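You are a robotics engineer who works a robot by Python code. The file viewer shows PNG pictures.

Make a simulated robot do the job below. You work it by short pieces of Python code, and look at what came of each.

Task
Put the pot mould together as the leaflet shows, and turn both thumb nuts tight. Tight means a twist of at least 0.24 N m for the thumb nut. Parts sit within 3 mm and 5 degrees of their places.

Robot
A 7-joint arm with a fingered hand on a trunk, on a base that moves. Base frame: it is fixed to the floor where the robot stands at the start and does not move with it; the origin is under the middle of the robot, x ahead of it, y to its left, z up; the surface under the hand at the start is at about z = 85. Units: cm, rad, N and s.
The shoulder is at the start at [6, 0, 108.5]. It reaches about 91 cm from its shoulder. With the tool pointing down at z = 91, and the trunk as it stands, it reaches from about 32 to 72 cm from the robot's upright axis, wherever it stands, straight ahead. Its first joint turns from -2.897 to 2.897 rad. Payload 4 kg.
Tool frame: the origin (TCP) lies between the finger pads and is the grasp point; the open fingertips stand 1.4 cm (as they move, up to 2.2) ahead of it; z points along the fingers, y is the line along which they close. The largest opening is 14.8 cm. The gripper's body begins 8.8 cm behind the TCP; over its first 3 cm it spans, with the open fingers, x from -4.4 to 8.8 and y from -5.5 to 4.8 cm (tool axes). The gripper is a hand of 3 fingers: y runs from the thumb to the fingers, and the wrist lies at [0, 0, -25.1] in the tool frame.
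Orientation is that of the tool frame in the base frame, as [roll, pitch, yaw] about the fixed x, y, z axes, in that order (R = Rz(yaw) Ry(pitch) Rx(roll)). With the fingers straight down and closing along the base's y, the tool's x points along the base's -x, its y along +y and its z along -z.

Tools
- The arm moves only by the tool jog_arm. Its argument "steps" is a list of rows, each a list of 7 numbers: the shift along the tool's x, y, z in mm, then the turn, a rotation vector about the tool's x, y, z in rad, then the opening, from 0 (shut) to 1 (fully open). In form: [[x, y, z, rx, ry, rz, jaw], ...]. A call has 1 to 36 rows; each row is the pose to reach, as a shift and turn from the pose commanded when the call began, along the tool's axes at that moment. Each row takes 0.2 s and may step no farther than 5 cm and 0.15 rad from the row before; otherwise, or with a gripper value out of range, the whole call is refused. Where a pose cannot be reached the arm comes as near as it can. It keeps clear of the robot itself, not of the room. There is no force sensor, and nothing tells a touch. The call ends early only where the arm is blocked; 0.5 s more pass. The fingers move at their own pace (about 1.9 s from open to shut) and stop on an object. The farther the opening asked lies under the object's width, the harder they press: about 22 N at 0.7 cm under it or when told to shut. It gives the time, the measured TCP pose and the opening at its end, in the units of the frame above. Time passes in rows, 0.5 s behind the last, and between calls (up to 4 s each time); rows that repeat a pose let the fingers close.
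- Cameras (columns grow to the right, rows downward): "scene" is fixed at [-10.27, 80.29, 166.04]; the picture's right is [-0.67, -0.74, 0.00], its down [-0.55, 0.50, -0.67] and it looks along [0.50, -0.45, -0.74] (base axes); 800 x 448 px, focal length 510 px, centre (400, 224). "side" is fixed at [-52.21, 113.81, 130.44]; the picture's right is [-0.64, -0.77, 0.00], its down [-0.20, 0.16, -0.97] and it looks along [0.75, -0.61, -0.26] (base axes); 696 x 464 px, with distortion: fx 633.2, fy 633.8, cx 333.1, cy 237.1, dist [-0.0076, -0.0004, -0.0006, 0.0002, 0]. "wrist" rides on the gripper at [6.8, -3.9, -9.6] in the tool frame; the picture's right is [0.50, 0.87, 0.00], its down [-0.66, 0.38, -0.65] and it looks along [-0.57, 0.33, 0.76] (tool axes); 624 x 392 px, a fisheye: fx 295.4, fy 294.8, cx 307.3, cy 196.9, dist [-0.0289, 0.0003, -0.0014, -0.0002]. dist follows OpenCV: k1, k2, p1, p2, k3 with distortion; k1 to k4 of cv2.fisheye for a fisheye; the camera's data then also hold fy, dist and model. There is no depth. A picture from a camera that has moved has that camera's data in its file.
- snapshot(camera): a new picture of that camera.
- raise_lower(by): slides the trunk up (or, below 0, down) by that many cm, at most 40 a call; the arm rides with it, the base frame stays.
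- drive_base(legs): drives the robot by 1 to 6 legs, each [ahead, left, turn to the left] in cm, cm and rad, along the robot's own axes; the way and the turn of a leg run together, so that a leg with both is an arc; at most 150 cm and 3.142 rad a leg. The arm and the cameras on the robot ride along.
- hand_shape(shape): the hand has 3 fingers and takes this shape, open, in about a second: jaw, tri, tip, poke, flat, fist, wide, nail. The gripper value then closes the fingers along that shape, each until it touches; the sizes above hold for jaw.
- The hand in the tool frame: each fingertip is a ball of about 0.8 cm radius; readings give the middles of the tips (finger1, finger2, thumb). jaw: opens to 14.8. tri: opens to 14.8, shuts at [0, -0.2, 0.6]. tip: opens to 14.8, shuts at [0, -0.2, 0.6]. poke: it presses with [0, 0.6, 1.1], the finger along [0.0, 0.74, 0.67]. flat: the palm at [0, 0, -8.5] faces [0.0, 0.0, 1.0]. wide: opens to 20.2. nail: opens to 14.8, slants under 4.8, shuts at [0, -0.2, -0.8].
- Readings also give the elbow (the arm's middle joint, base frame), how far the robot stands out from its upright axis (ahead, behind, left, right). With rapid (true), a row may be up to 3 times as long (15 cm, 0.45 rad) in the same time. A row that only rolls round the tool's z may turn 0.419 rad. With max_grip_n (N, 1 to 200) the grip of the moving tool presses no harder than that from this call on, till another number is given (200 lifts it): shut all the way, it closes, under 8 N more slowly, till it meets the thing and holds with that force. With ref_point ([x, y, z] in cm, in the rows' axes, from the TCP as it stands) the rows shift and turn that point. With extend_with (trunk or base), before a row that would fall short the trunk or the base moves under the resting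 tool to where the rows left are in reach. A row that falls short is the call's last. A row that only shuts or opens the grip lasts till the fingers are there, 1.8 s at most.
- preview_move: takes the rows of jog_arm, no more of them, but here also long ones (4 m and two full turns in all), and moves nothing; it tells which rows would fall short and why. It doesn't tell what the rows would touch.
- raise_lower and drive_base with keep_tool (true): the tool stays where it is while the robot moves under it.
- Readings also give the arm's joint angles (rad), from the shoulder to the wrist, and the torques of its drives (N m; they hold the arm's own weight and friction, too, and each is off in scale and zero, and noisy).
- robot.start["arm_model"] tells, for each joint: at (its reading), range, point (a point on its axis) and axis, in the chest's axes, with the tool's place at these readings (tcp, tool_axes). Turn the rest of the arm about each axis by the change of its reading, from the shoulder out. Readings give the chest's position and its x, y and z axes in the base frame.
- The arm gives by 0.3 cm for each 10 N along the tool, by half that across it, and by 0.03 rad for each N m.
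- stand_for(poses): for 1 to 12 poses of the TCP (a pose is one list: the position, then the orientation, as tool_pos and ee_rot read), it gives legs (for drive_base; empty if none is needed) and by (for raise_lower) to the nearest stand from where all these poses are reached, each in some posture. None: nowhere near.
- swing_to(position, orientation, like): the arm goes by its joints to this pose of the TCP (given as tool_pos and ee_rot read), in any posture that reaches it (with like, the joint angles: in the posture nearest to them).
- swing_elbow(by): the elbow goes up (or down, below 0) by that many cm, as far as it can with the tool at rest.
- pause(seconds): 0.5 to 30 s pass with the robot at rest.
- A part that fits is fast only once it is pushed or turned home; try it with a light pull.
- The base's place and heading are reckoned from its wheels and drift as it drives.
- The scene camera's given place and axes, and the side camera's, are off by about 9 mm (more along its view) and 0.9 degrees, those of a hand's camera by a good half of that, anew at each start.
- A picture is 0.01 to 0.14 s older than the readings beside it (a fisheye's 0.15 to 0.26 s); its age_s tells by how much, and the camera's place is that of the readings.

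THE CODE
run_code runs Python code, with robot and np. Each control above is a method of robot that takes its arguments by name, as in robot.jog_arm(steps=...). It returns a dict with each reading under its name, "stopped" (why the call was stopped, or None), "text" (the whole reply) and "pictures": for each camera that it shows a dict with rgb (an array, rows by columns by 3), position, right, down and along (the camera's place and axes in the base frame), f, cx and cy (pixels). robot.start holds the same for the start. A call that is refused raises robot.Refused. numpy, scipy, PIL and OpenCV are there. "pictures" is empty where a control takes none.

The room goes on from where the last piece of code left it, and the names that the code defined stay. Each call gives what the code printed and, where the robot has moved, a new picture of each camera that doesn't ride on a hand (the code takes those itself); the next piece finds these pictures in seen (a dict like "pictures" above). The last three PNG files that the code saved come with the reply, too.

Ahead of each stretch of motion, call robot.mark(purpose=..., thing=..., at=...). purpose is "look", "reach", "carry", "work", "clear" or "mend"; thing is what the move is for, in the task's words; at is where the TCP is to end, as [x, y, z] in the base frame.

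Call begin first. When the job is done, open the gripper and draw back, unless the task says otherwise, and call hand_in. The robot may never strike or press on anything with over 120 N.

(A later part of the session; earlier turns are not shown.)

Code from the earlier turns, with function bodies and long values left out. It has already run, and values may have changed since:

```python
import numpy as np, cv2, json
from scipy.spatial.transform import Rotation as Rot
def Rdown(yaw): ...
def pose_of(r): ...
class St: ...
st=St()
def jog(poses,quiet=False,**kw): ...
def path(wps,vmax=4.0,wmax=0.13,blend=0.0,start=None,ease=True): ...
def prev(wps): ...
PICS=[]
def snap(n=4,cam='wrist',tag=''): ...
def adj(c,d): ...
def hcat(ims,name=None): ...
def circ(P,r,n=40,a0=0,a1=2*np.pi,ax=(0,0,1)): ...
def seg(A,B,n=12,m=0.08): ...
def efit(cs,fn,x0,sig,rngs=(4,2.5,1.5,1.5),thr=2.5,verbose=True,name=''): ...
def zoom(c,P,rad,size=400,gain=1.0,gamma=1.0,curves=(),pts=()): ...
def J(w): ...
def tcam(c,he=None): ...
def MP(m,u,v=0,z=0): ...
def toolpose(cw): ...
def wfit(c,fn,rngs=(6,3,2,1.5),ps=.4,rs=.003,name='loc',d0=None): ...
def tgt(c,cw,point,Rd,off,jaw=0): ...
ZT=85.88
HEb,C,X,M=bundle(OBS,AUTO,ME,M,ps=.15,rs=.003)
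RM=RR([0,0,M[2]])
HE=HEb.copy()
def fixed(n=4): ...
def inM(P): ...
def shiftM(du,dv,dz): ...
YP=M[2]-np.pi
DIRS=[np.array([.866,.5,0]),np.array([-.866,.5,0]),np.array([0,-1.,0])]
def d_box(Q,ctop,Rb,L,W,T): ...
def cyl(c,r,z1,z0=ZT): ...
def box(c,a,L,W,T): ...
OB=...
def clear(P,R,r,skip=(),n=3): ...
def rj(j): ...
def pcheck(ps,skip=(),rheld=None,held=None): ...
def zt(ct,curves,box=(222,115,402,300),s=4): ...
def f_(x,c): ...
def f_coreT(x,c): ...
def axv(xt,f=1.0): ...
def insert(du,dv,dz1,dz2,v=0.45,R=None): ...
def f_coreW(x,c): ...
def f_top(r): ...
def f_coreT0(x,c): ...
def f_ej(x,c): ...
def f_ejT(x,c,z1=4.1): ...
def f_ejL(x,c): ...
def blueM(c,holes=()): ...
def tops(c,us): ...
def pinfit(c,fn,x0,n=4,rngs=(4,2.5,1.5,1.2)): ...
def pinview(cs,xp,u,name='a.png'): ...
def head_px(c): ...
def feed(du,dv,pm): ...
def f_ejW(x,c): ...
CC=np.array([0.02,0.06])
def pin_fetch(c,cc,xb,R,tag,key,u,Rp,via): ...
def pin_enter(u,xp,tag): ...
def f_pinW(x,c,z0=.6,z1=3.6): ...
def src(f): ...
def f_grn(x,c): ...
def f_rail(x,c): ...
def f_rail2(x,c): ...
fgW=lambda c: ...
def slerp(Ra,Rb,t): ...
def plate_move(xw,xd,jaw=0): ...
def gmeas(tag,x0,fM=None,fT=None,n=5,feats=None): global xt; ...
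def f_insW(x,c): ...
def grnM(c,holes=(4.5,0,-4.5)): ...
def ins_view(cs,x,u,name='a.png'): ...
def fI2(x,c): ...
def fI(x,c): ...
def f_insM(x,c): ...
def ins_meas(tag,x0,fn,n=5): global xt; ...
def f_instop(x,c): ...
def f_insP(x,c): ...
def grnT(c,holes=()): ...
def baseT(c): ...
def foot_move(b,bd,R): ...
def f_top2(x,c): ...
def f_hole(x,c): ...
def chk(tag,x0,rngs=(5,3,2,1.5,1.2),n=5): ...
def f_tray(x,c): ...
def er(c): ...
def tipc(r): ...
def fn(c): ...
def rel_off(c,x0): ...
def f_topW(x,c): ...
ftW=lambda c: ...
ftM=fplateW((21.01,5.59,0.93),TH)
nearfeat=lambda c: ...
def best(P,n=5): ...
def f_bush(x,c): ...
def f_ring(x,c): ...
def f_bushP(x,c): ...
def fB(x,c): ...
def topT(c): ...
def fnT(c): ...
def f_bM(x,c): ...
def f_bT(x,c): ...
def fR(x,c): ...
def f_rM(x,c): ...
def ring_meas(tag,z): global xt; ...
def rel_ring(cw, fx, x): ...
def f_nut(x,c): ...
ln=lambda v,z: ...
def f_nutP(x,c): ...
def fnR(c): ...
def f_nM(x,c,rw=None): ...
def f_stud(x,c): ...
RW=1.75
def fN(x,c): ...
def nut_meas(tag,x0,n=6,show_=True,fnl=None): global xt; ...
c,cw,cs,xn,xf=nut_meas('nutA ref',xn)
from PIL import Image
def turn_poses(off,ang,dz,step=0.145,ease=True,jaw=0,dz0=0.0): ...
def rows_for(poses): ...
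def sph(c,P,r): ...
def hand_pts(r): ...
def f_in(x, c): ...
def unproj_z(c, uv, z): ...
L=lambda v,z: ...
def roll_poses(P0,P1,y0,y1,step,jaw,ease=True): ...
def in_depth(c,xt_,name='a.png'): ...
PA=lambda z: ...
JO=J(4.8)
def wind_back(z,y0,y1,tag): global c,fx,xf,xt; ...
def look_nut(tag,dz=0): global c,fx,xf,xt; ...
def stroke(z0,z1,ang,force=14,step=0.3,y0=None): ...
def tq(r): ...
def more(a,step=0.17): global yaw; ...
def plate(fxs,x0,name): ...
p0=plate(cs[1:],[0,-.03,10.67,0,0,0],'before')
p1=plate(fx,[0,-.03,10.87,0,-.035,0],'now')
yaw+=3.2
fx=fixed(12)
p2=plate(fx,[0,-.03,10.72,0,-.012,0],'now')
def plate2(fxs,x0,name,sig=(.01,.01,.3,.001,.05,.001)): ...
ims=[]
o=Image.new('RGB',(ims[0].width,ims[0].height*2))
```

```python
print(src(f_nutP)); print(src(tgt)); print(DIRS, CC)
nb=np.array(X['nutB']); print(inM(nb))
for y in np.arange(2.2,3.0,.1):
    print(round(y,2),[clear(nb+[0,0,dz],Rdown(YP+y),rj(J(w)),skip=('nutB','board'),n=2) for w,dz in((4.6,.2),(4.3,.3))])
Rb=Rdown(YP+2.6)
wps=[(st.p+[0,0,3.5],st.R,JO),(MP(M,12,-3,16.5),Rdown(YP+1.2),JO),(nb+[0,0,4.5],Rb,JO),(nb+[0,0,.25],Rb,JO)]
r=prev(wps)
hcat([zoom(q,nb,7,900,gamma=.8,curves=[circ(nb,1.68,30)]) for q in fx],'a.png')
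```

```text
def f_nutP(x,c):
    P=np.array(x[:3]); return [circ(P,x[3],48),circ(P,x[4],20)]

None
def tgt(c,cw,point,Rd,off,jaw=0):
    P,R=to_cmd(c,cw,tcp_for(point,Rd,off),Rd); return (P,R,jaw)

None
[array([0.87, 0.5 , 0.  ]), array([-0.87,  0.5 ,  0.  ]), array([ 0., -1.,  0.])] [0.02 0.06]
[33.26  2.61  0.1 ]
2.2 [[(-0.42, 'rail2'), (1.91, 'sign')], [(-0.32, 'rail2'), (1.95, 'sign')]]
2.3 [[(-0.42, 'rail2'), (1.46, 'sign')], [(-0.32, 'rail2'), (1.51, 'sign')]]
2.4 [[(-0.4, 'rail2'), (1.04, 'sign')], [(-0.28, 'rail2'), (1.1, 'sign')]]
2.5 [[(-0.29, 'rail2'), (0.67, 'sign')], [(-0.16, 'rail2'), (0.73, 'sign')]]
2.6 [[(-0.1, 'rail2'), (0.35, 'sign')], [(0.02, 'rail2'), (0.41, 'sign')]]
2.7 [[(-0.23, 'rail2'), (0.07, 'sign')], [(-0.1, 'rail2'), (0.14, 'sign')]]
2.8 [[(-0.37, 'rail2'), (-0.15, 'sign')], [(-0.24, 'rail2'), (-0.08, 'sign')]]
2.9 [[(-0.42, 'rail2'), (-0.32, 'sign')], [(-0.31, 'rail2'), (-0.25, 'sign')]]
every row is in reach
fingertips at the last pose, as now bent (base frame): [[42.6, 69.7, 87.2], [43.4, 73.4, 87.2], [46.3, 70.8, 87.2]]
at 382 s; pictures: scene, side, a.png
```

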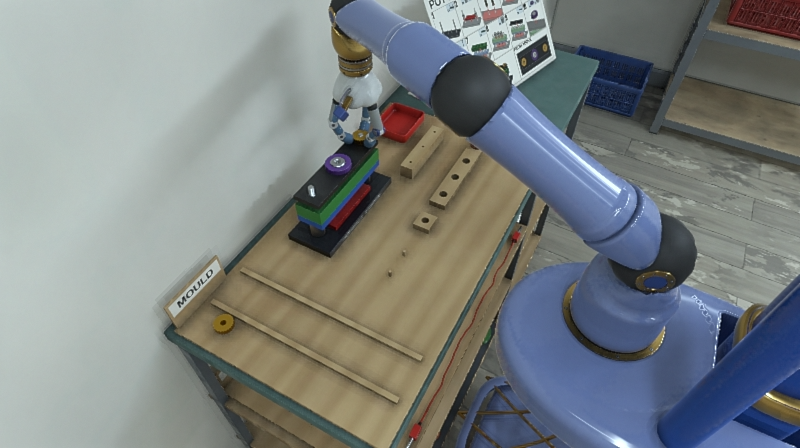

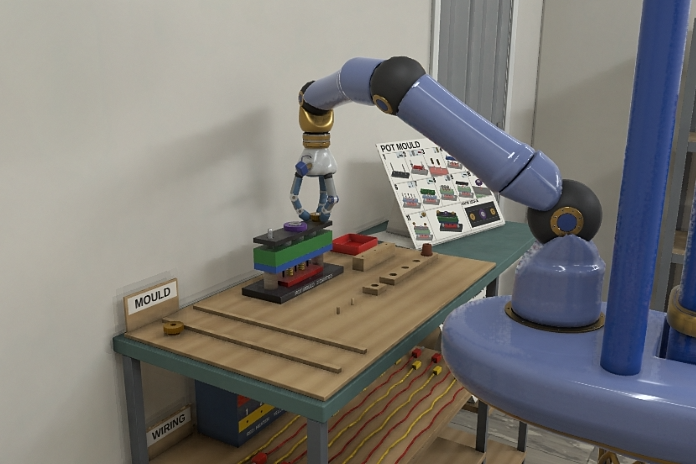

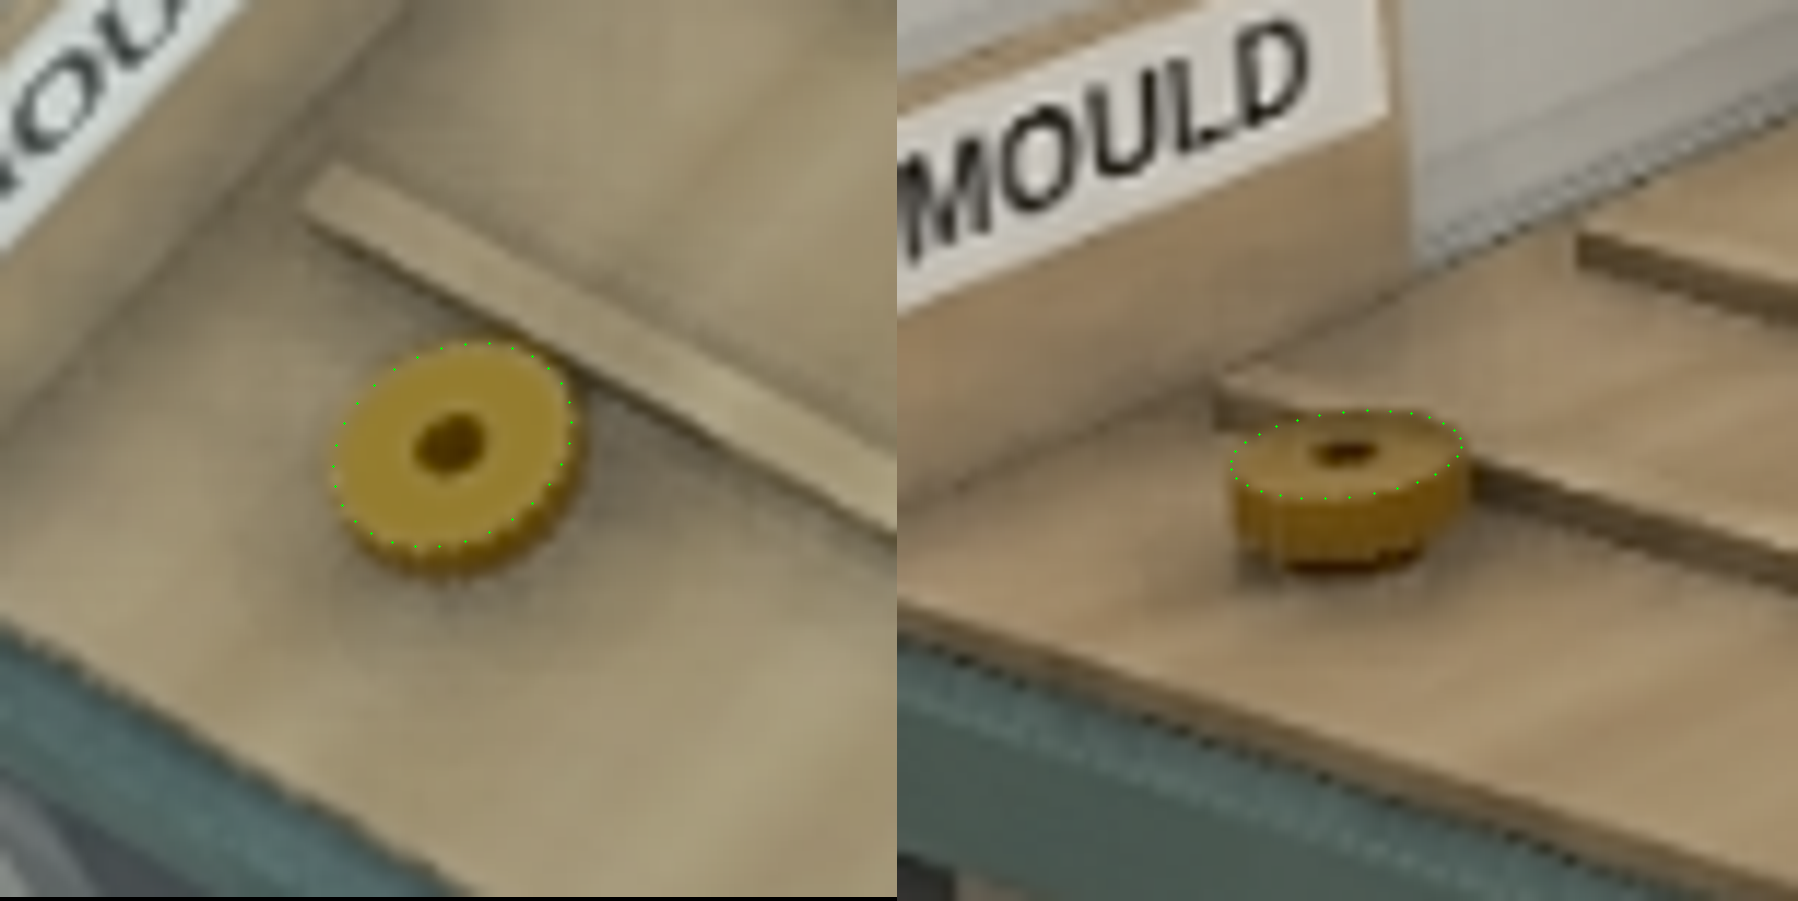

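```python
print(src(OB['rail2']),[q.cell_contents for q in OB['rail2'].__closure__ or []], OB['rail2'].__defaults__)
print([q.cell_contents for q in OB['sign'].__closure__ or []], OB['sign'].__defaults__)
zb=ZT-M[3]; print(zb)
def f_rail(x,c):
    u0,u1,h,a,v1=x
    L=lambda u,z: seg(MP(M,u+a*(-.5),-.5,z),MP(M,u+a*(-16),-16,z),24)
    L2=lambda u,z: seg(MP(M,u+a*(5.2),5.2,z),MP(M,u+a*(v1-.4),v1-.4,z),4)
    return [L(u0,zb+h),L(u1,zb+h),L(u1,zb),L2(u1,zb+h),L2(u0,zb+h)]
xr=efit(fx,f_rail,[30.05,31.05,.7,0,7.5],[.5,.5,.3,.02,.001],rngs=(3,2,1.5),name='rail')
def f_sign(x,c):
    v,u0,u1,h=x
    return [seg(MP(M,u0+.5,v,zb),MP(M,u1-.5,v,zb),16),seg(MP(M,u0+.5,v,zb+h),MP(M,u1-.5,v,zb+h),16),seg(MP(M,u0,v,zb+.5),MP(M,u0,v,zb+h-.5),10),seg(MP(M,u1,v,zb+.5),MP(M,u1,v,zb+h-.5),10)]
xs0=[9.3,26.5,38.5,7.5]
hcat([zoom(q,MP(M,32,6,1),10,900,gamma=.8,curves=f_rail(xr,q)+f_sign(xs0,q)) for q in fx],'a.png')
```

```text
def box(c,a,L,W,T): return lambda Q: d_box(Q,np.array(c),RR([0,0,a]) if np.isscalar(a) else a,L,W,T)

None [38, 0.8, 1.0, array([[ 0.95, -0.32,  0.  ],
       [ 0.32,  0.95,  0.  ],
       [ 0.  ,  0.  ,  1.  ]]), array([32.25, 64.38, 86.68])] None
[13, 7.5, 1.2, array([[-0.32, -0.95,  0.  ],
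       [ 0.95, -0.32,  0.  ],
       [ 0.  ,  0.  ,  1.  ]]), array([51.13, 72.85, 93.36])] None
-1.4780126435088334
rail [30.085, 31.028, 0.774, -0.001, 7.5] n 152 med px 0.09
at 382 s; pictures: a.png
```

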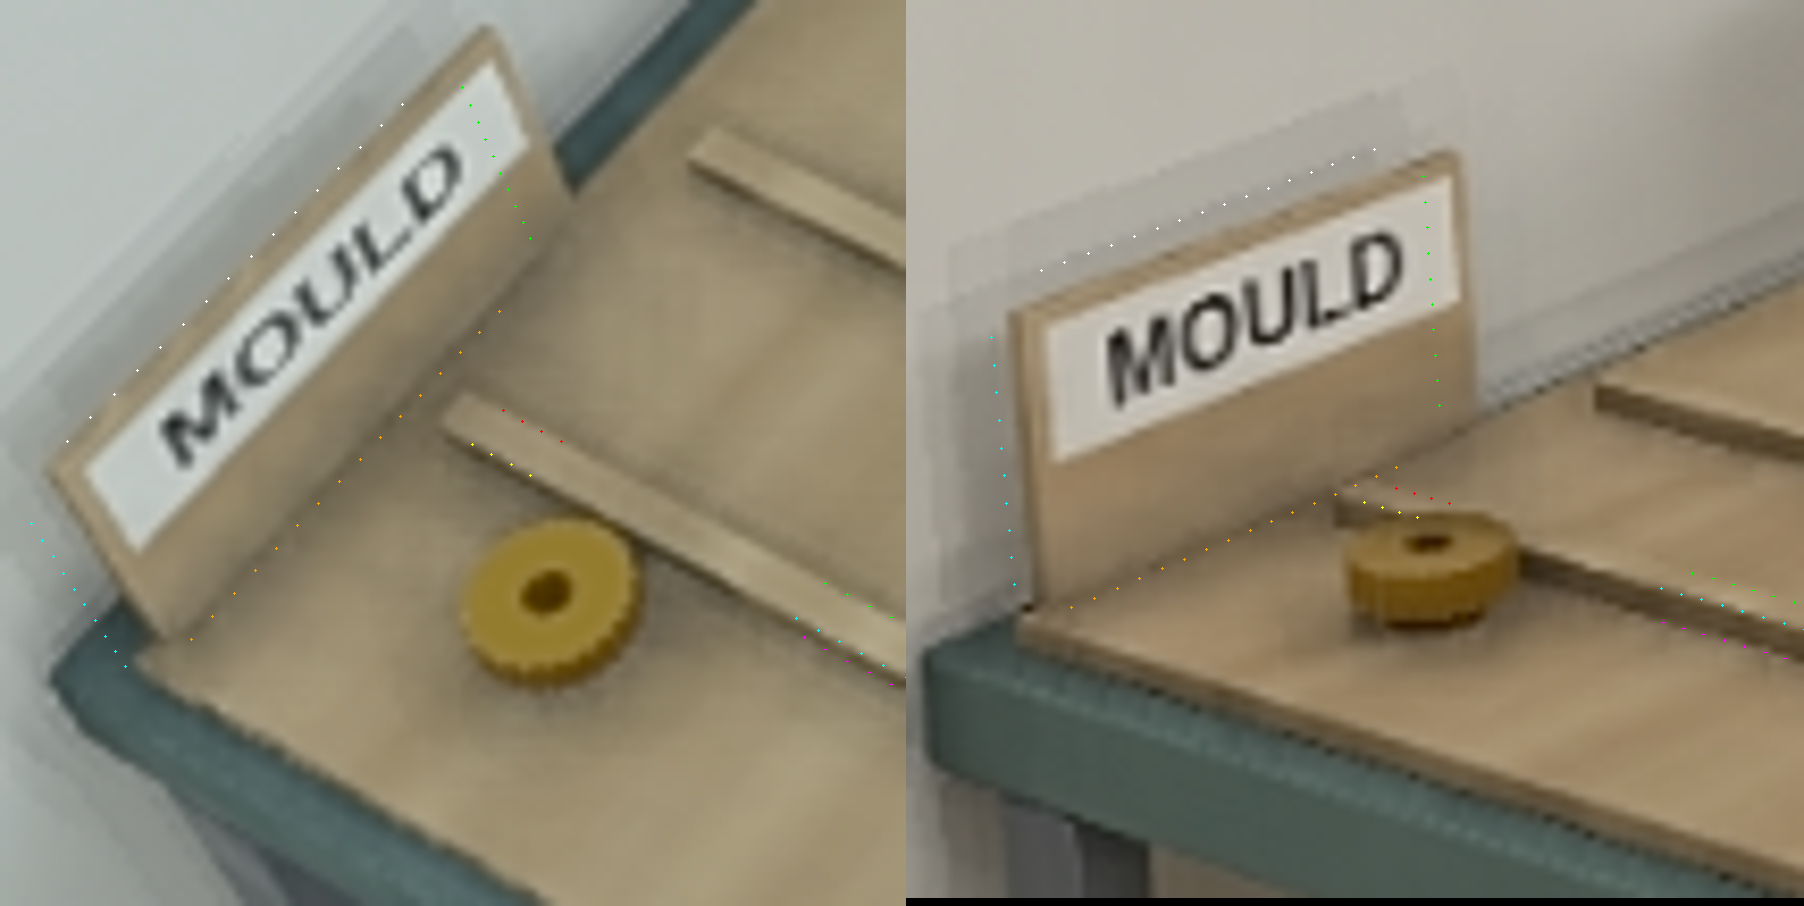

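```python
xs=efit(fx,f_sign,[9.55,25.1,37.7,6.5],[.5,.5,.5,.5],rngs=(3,2,1.5),name='sign')
OB['sign']=box(MP(M,(xs[1]+xs[2])/2,xs[0]+.4,zb+xs[3]),RM,xs[2]-xs[1]+.2,1.0,xs[3]) if 0 else OB['sign']
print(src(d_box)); print(inM(np.array([51.13,72.85,93.36])))
OB['nutA']=cyl(MP(M,-8.5,0,0)[:2],1.72,M[3]+12.3,M[3]+10.6)
JB=J(4.3); Rb=Rdown(YP+2.62)
p_up=st.p+[0,0,2.6]
wps=[(p_up,st.R,JO),(MP(M,-4,-1.5,16.2),Rdown(yaw+.5),JO),(MP(M,13,-2.5,16.2),Rdown(YP+1.5),JB),(MP(M,29,1.0,10),Rdown(YP+2.5),JB),(nb+shiftM(.15,-.1,3.6),Rb,JB)]
ps=[(st.p,st.R,JO)]+path(wps,vmax=3.6,wmax=.145,start=(st.p,st.R,JO)); print(len(ps))
pcheck(ps,skip=('topM','pilR'))
pv=robot.preview_move(steps=rows_for(ps)); print(pv['text'])
```

```text
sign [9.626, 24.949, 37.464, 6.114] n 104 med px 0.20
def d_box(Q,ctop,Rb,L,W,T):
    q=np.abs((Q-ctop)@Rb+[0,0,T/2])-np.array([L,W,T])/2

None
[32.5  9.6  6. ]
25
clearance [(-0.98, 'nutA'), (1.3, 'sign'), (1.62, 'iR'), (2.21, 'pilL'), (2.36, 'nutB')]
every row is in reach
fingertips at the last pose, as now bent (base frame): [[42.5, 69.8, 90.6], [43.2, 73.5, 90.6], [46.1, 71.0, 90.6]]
at 382 s; pictures: scene, side
```

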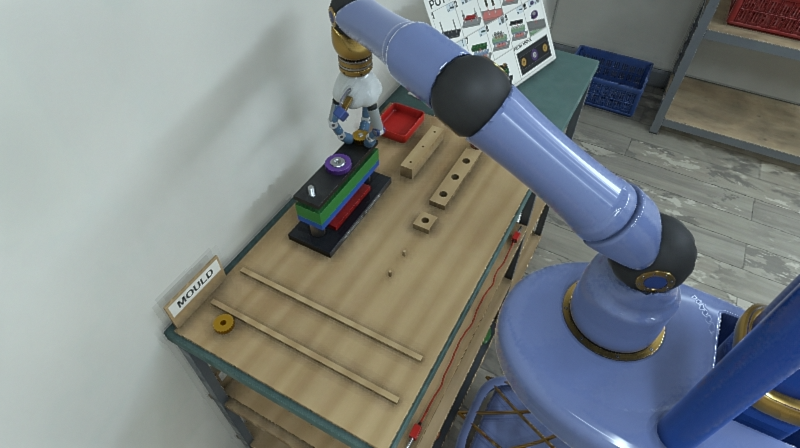

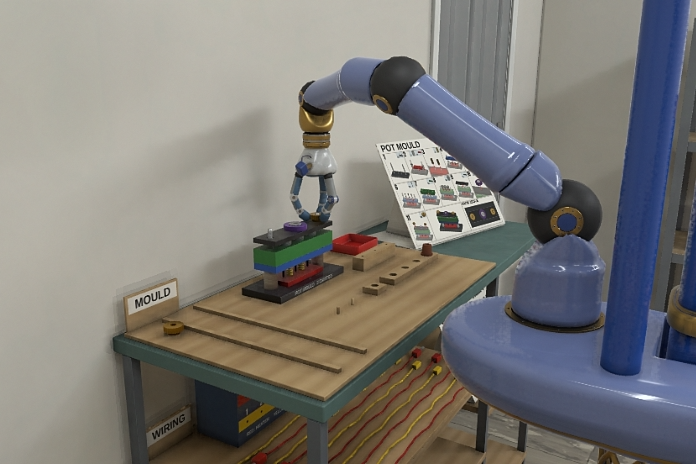

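```python
OB['sign']=box(MP(M,31.2,10.1,zb+6.3),RM,12.8,1.0,6.3) if False else (lambda Q: d_box(Q,MP(M,31.2,10.1,zb+6.3),RM,12.8,1.0,6.3))
robot.mark(purpose='clear',thing='thumb nut',at=[float(v) for v in p_up])
jog([(st.p,st.R,JO),(st.p+[0,0,1.0],st.R,JO),(p_up,st.R,JO)],quiet=True)
ps=path(wps[1:],vmax=3.6,wmax=.145); assert pcheck(ps)>0.8
robot.mark(purpose='reach',thing='thumb nut',at=[float(v) for v in nb+[0,0,.2]])
r=jog(ps)
c=snap(6,tag='nutB pre'); c0=adj(c,HE); fx=fixed(8)
xb=efit([c0],f_nutP,[*nb,RW,RW*.306],[.5,.5,.05,.05,.05],rngs=(10,6,3,2,1.5),name='nutB (reading frame)'); print(inM(xb[:3]))
hcat([zoom(c0,nb,6,900,gamma=.8,curves=f_nutP(xb,c0)+f_rail(xr,c0)),zoom(fx[1],nb+[0,0,3],9,900,gamma=.8)],'a.png')
p3=plate2(fx,p0,'plate')
```

```text
clearance [(1.63, 'pilR'), (1.65, 'nutA'), (2.21, 'pilL'), (2.36, 'nutB'), (2.42, 'sign')]
{'time_s': 388.6, 'tool_pos': [43.83, 71.34, 90.97], 'ee_rot': [3.14, -0.005, -1.765], 'grip_width': 4.22, 'fingertips': [[2.57, 1.52, 0.66], [-2.56, 1.48, 0.58], [-0.04, -3.01, 0.56]], 'joint angles': [-0.555, 1.175, -0.312, 0.602, 0.291, 1.395, -2.222], 'joint torques': [0.31, -20.21, -1.75, -6.24, -0.04, 0.06, 0.06]} 
nutB (reading frame) [44.169, 71.51, 87.455, 1.702, 0.521] n 68 med px 0.28
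[33.47  2.58  0.1 ]
plate [0.028, 0.013, 10.601, -0.002, -0.004, 0.001] n 174 med px 0.29
  top z at u=-8.5,-5.9,0,8.5 [10.564, 10.575, 10.601, 10.639]
at 389 s; pictures: scene, side, a.png
```

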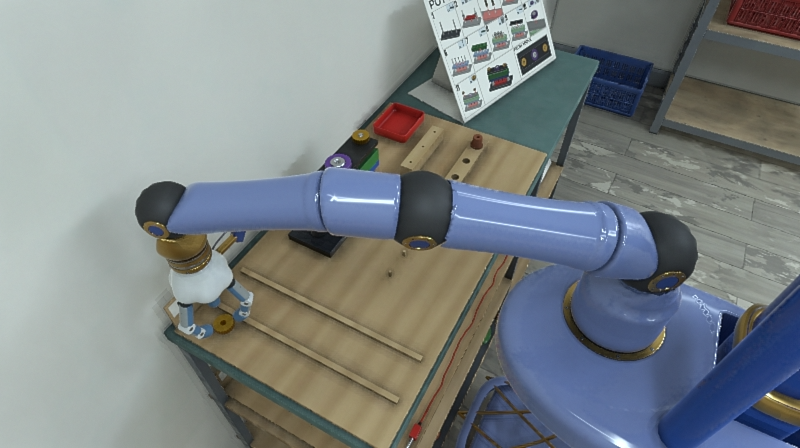

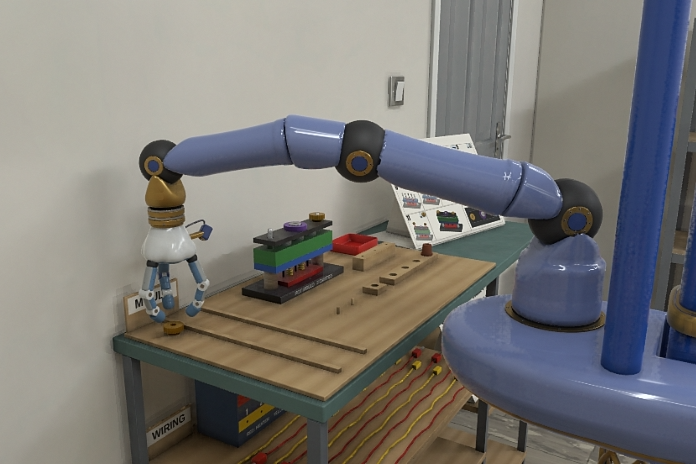

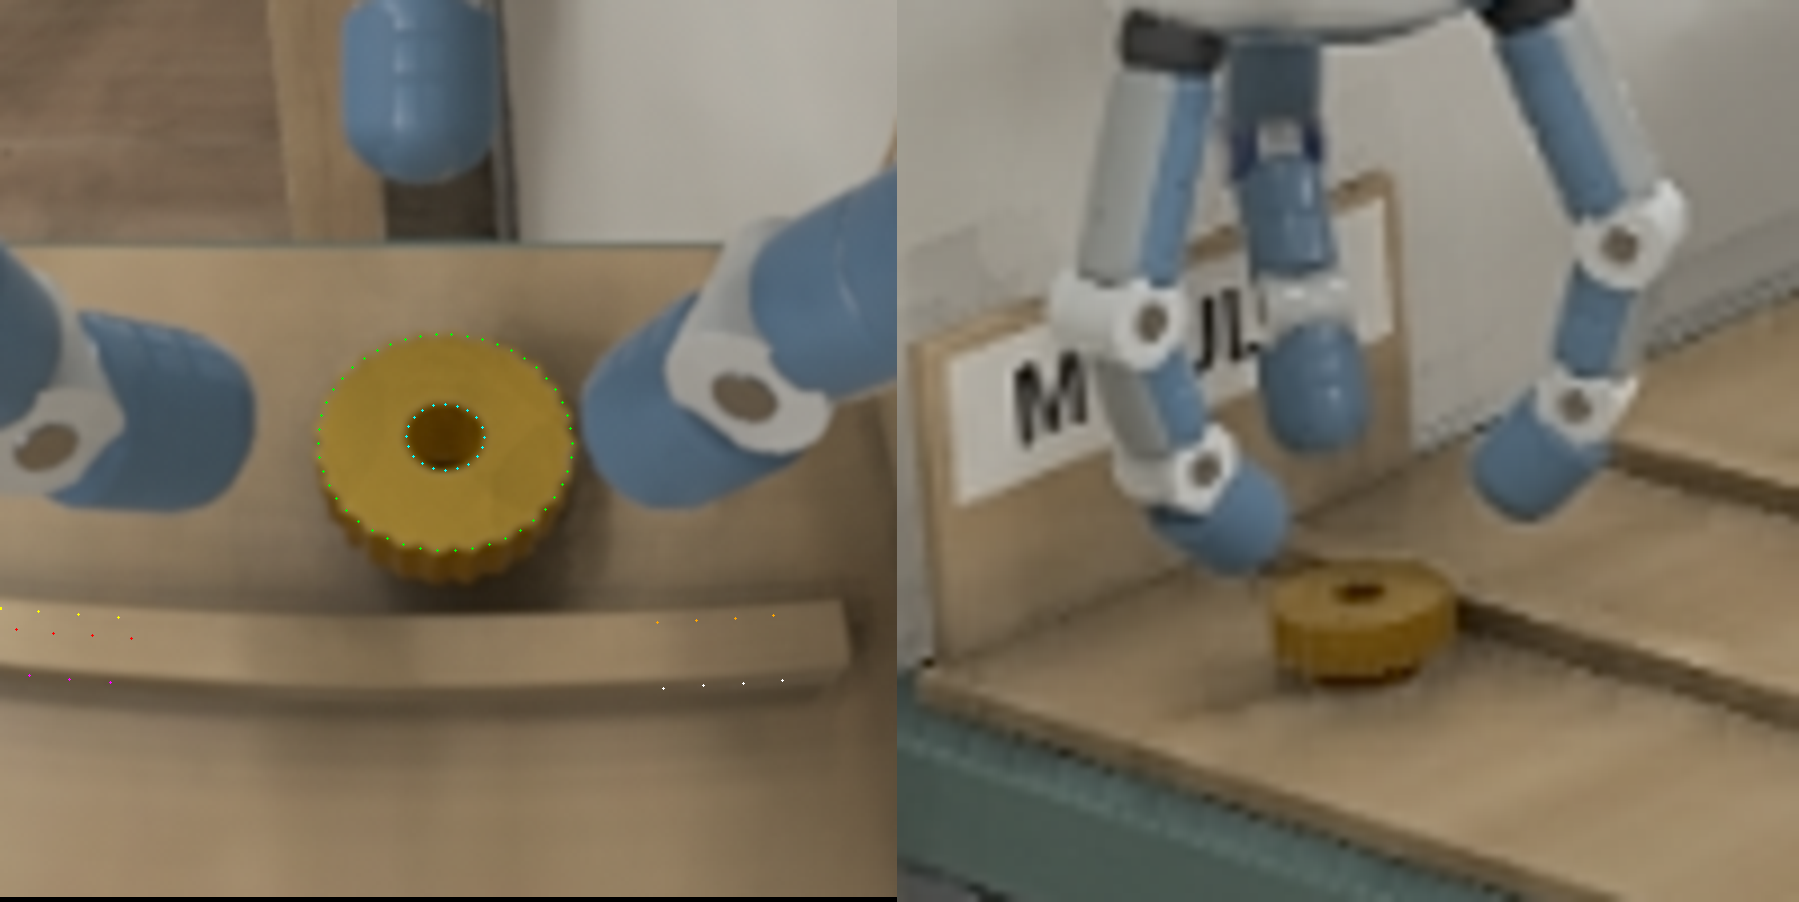

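```python
P,R=pose_of(st.last); T=np.array(st.last['fingertips'])
tips=P+T@R.T
def f_tips(x,c): 
    out=[]
    for t in tips+shiftM(*x[:3]):
        a=t-c['position']; q=circ(t,x[3],36,ax=a/np.linalg.norm(a)); inward=P+[0,0,-3.2]-t; inward/=np.linalg.norm(inward)
        k=((q-t)@inward)>0.15; out.append(q[k])
    return out
hcat([zoom(q,P,6,900,gamma=.8,curves=f_tips([0,0,0,.9],q)) for q in fx],'a.png')
def fnB(c): 
    u0,u1,h=xr[:3]
    return [seg(MP(M,u0,-3,zb+h),MP(M,u0,7,zb+h),24),seg(MP(M,u1,-3,zb+h),MP(M,u1,7,zb+h),24),circ(nb,1.72,48),circ(nb,.525,20)]
cwB=wfit(c,fnB,rngs=(6,3,2,1.5)); print(inM(toolpose(cwB)[0]),inM(P),inM(st.p))
```

```text
loc shift [ 0.07 -0.07 -0.18] rot [ 1.35  0.65 -0.58] n 116 med px 0.37 tcp(map) [43.86 71.48 90.71]
[33.54  2.27  3.35] [33.42  2.2   3.61] [33.41  2.51  3.7 ]
at 389 s; pictures: a.png
```

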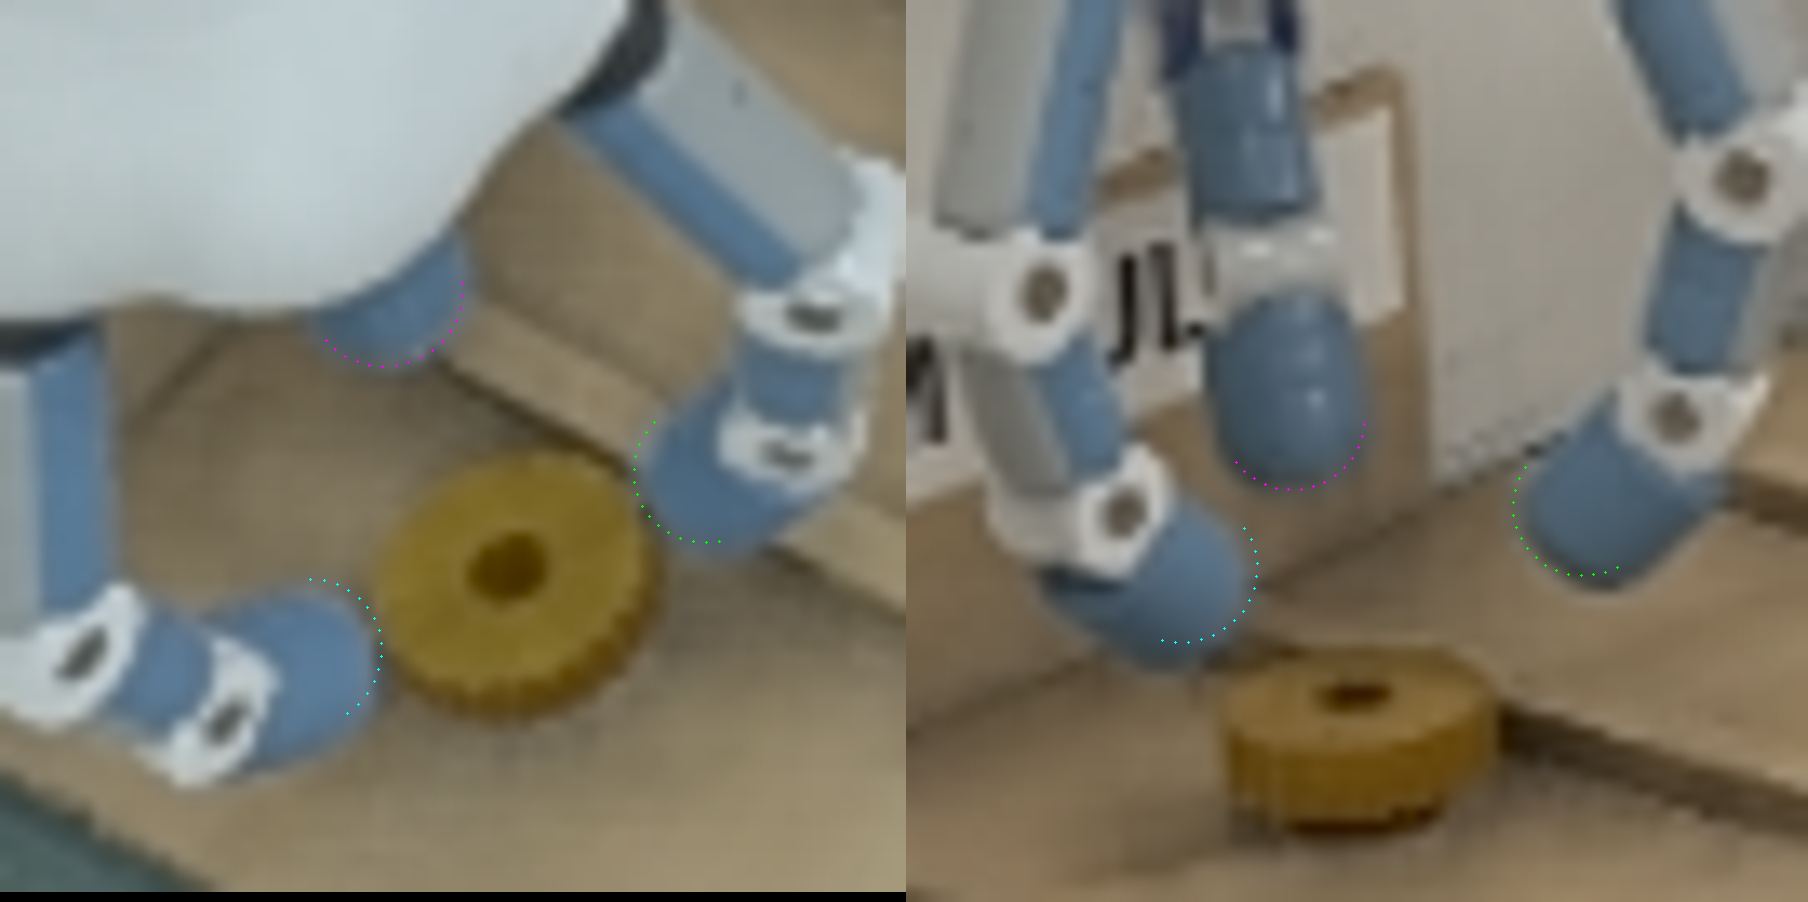

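```python
r=jog(path([(st.p+shiftM(-.05,.27,-1.7),st.R,J(4.4))],vmax=1.2))
c=snap(6,tag='nutB pre2'); cwB=wfit(c,fnB,rngs=(6,3,2,1.5)); pm,Rm=toolpose(cwB); print('map',inM(pm),'read',inM(pose_of(r)[0]),'cmd',inM(st.p))
ct=tcam(c); xt=efit([ct],fN,[0,0,1.6,0,0],[.3,.3,.3,.003,.003],rngs=(8,5,3,2,1.5),name='in tool')
fx=fixed(6)
hcat([zoom(cwB,nb,5,800,gamma=.8,curves=fnB(cwB)),zoom(fx[1],nb+[0,0,1],6,800,gamma=.8)],'a.png')
```

```text
{'time_s': 389.4, 'tool_pos': [44.19, 71.33, 89.23], 'ee_rot': [3.14, -0.005, -1.765], 'grip_width': 4.22, 'fingertips': [[2.57, 1.52, 0.66], [-2.56, 1.48, 0.58], [-0.04, -3.01, 0.56]], 'joint angles': [-0.548, 1.21, -0.305, 0.583, 0.291, 1.379, -2.22], 'joint torques': [-0.14, -20.97, -1.35, -5.99, 0.05, -0.06, 0.02]} 
loc shift [-0.   -0.01  0.03] rot [ 0.97  0.9  -1.05] n 114 med px 0.27 tcp(map) [44.17 71.57 89.34]
map [33.52  2.59  1.98] read [33.29  2.54  1.87] cmd [33.36  2.78  2.  ]
in tool [-0.069, 0.01, 2.314, -0.0, -0.001] n 84 med px 0.18
at 389 s; pictures: scene, side, a.png
```

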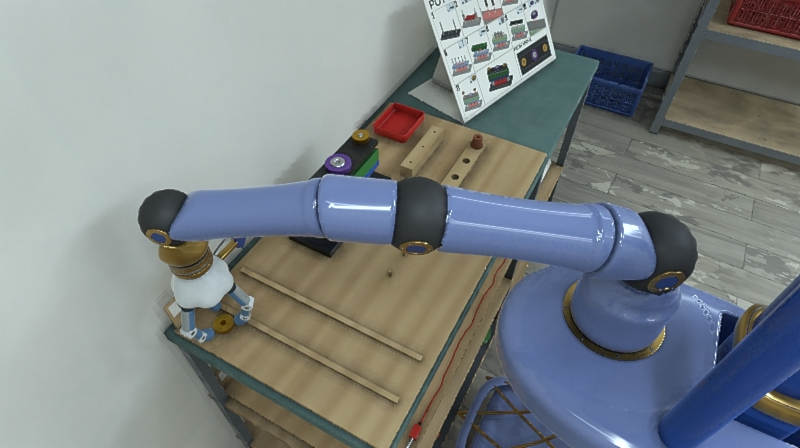

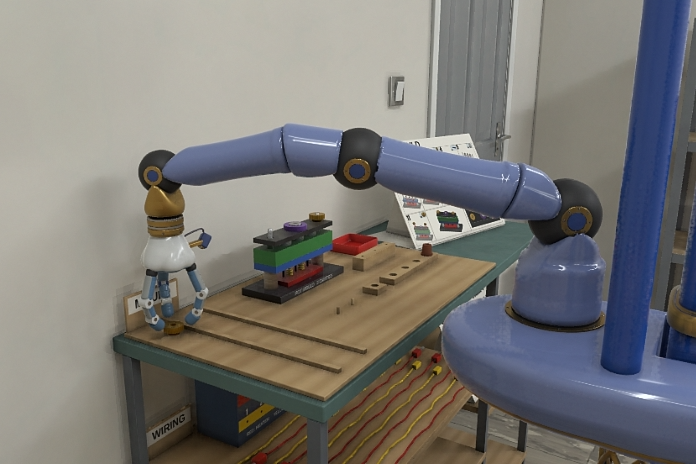

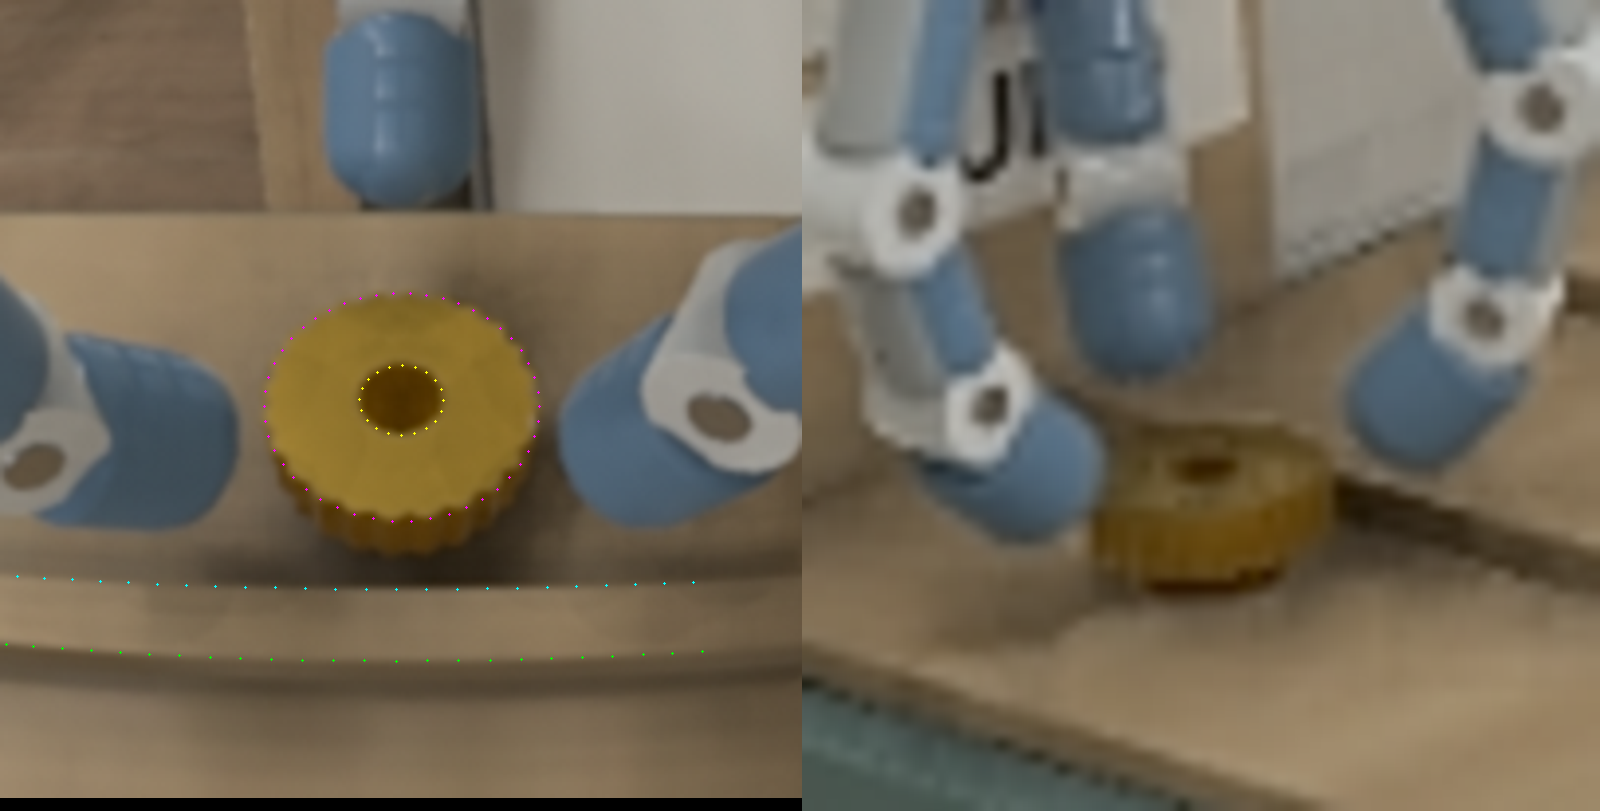

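```python
r=jog(path([(st.p+shiftM(-.03,.02,-1.5),st.R,J(4.4))],vmax=.8))
c=snap(6,tag='nutB at'); ct=tcam(c); print('read',inM(pose_of(r)[0]),'cmd',inM(st.p))
xt=efit([ct],fN,[0,0,.5,0,0],[.3,.3,.3,.003,.003],rngs=(8,5,3,2,1.5),name='in tool')
fx=fixed(6); P,R=pose_of(st.last); tips=P+np.array(st.last['fingertips'])@R.T
hcat([zt(ct,fN(xt,ct))]+[zoom(q,nb,5,600,gamma=.8,curves=f_tips([0,0,0,.9],q)) for q in fx],'a.png')
```

```text
{'time_s': 390.4, 'tool_pos': [44.29, 71.38, 87.72], 'ee_rot': [3.14, -0.005, -1.765], 'grip_width': 4.22, 'fingertips': [[2.57, 1.52, 0.66], [-2.56, 1.48, 0.58], [-0.04, -3.01, 0.56]], 'joint angles': [-0.546, 1.225, -0.302, 0.595, 0.29, 1.349, -2.224], 'joint torques': [0.01, -20.73, -1.46, -5.94, -0.03, -0.05, 0.04]} 
read [33.31  2.65  0.36] cmd [33.33  2.8   0.5 ]
in tool [-0.088, 0.108, 0.607, -0.001, -0.001] n 84 med px 0.22
at 390 s; pictures: scene, side, a.png
```

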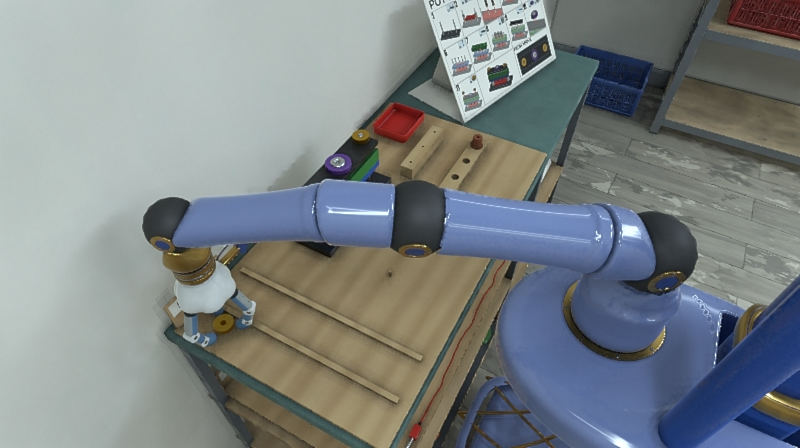

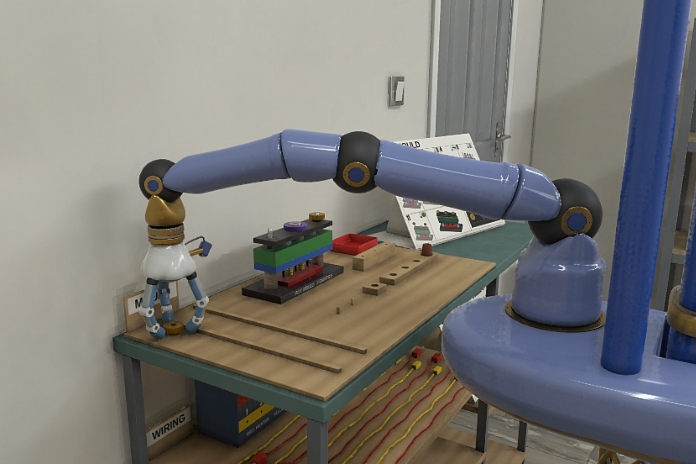

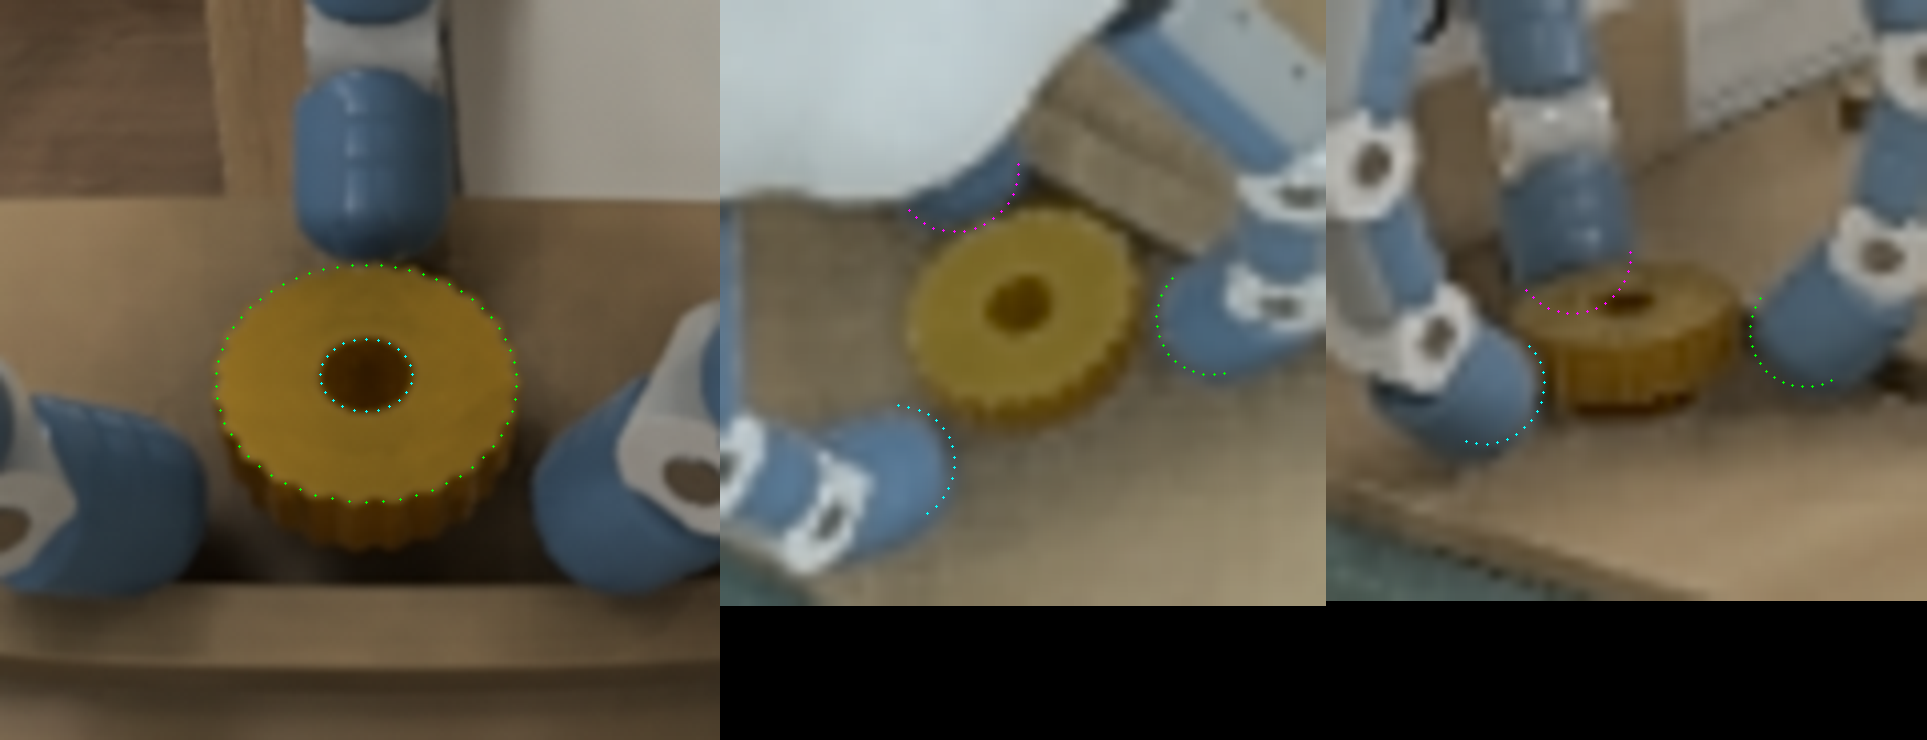

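```python
ims=[]
for q in PICS:
    if q['tag'].startswith('nutA') and ('at' in q['tag'].split() or 'grip' in q['tag']) or q['tag']=='nutB at':
        ct=tcam(q); x=efit([ct],fN,[0,0,.3,0,0],[.3,.3,.3,.003,.003],rngs=(8,5,3,2,1.5),verbose=False)
        print(q['tag'],x,'tcp z read',inM(pose_of(q['read'])[0])[2],'cmd',inM(q['cmd'][0])[2]); ims.append(zoom(ct,np.array([0,0,.3]),3.6,620,curves=fN(x,ct)))
hcat(ims,'a.png')
def f_t(x,c):
    out=[]
    for t in tips+shiftM(*x[:3]):
        a=t-c['position']; q=circ(t,x[3],48,ax=a/np.linalg.norm(a)); out.append(q)
    return out
hcat([zoom(fx[1],nb,4,1200,gamma=.7,curves=f_t([0,0,0,.85],fx[1])+[circ(nb,1.7,40),circ(nb-[0,0,1.1],1.7,40),circ(nb-[0,0,1.58],.92,20)])],'b.png')
```

```text
nutA at [-0.35  0.12  0.36 -0.   -0.  ] tcp z read 0.2119873564911643 cmd 0.2516151812418741
nutA grip [ 0.44 -0.24 -0.71 -0.    0.  ] tcp z read 0.08198735649116884 cmd 0.25174848202162536
nutB at [-0.09  0.11  0.61 -0.   -0.  ] tcp z read 0.36198735649117 cmd 0.5019873564911563
at 390 s; pictures: a.png, b.png
```

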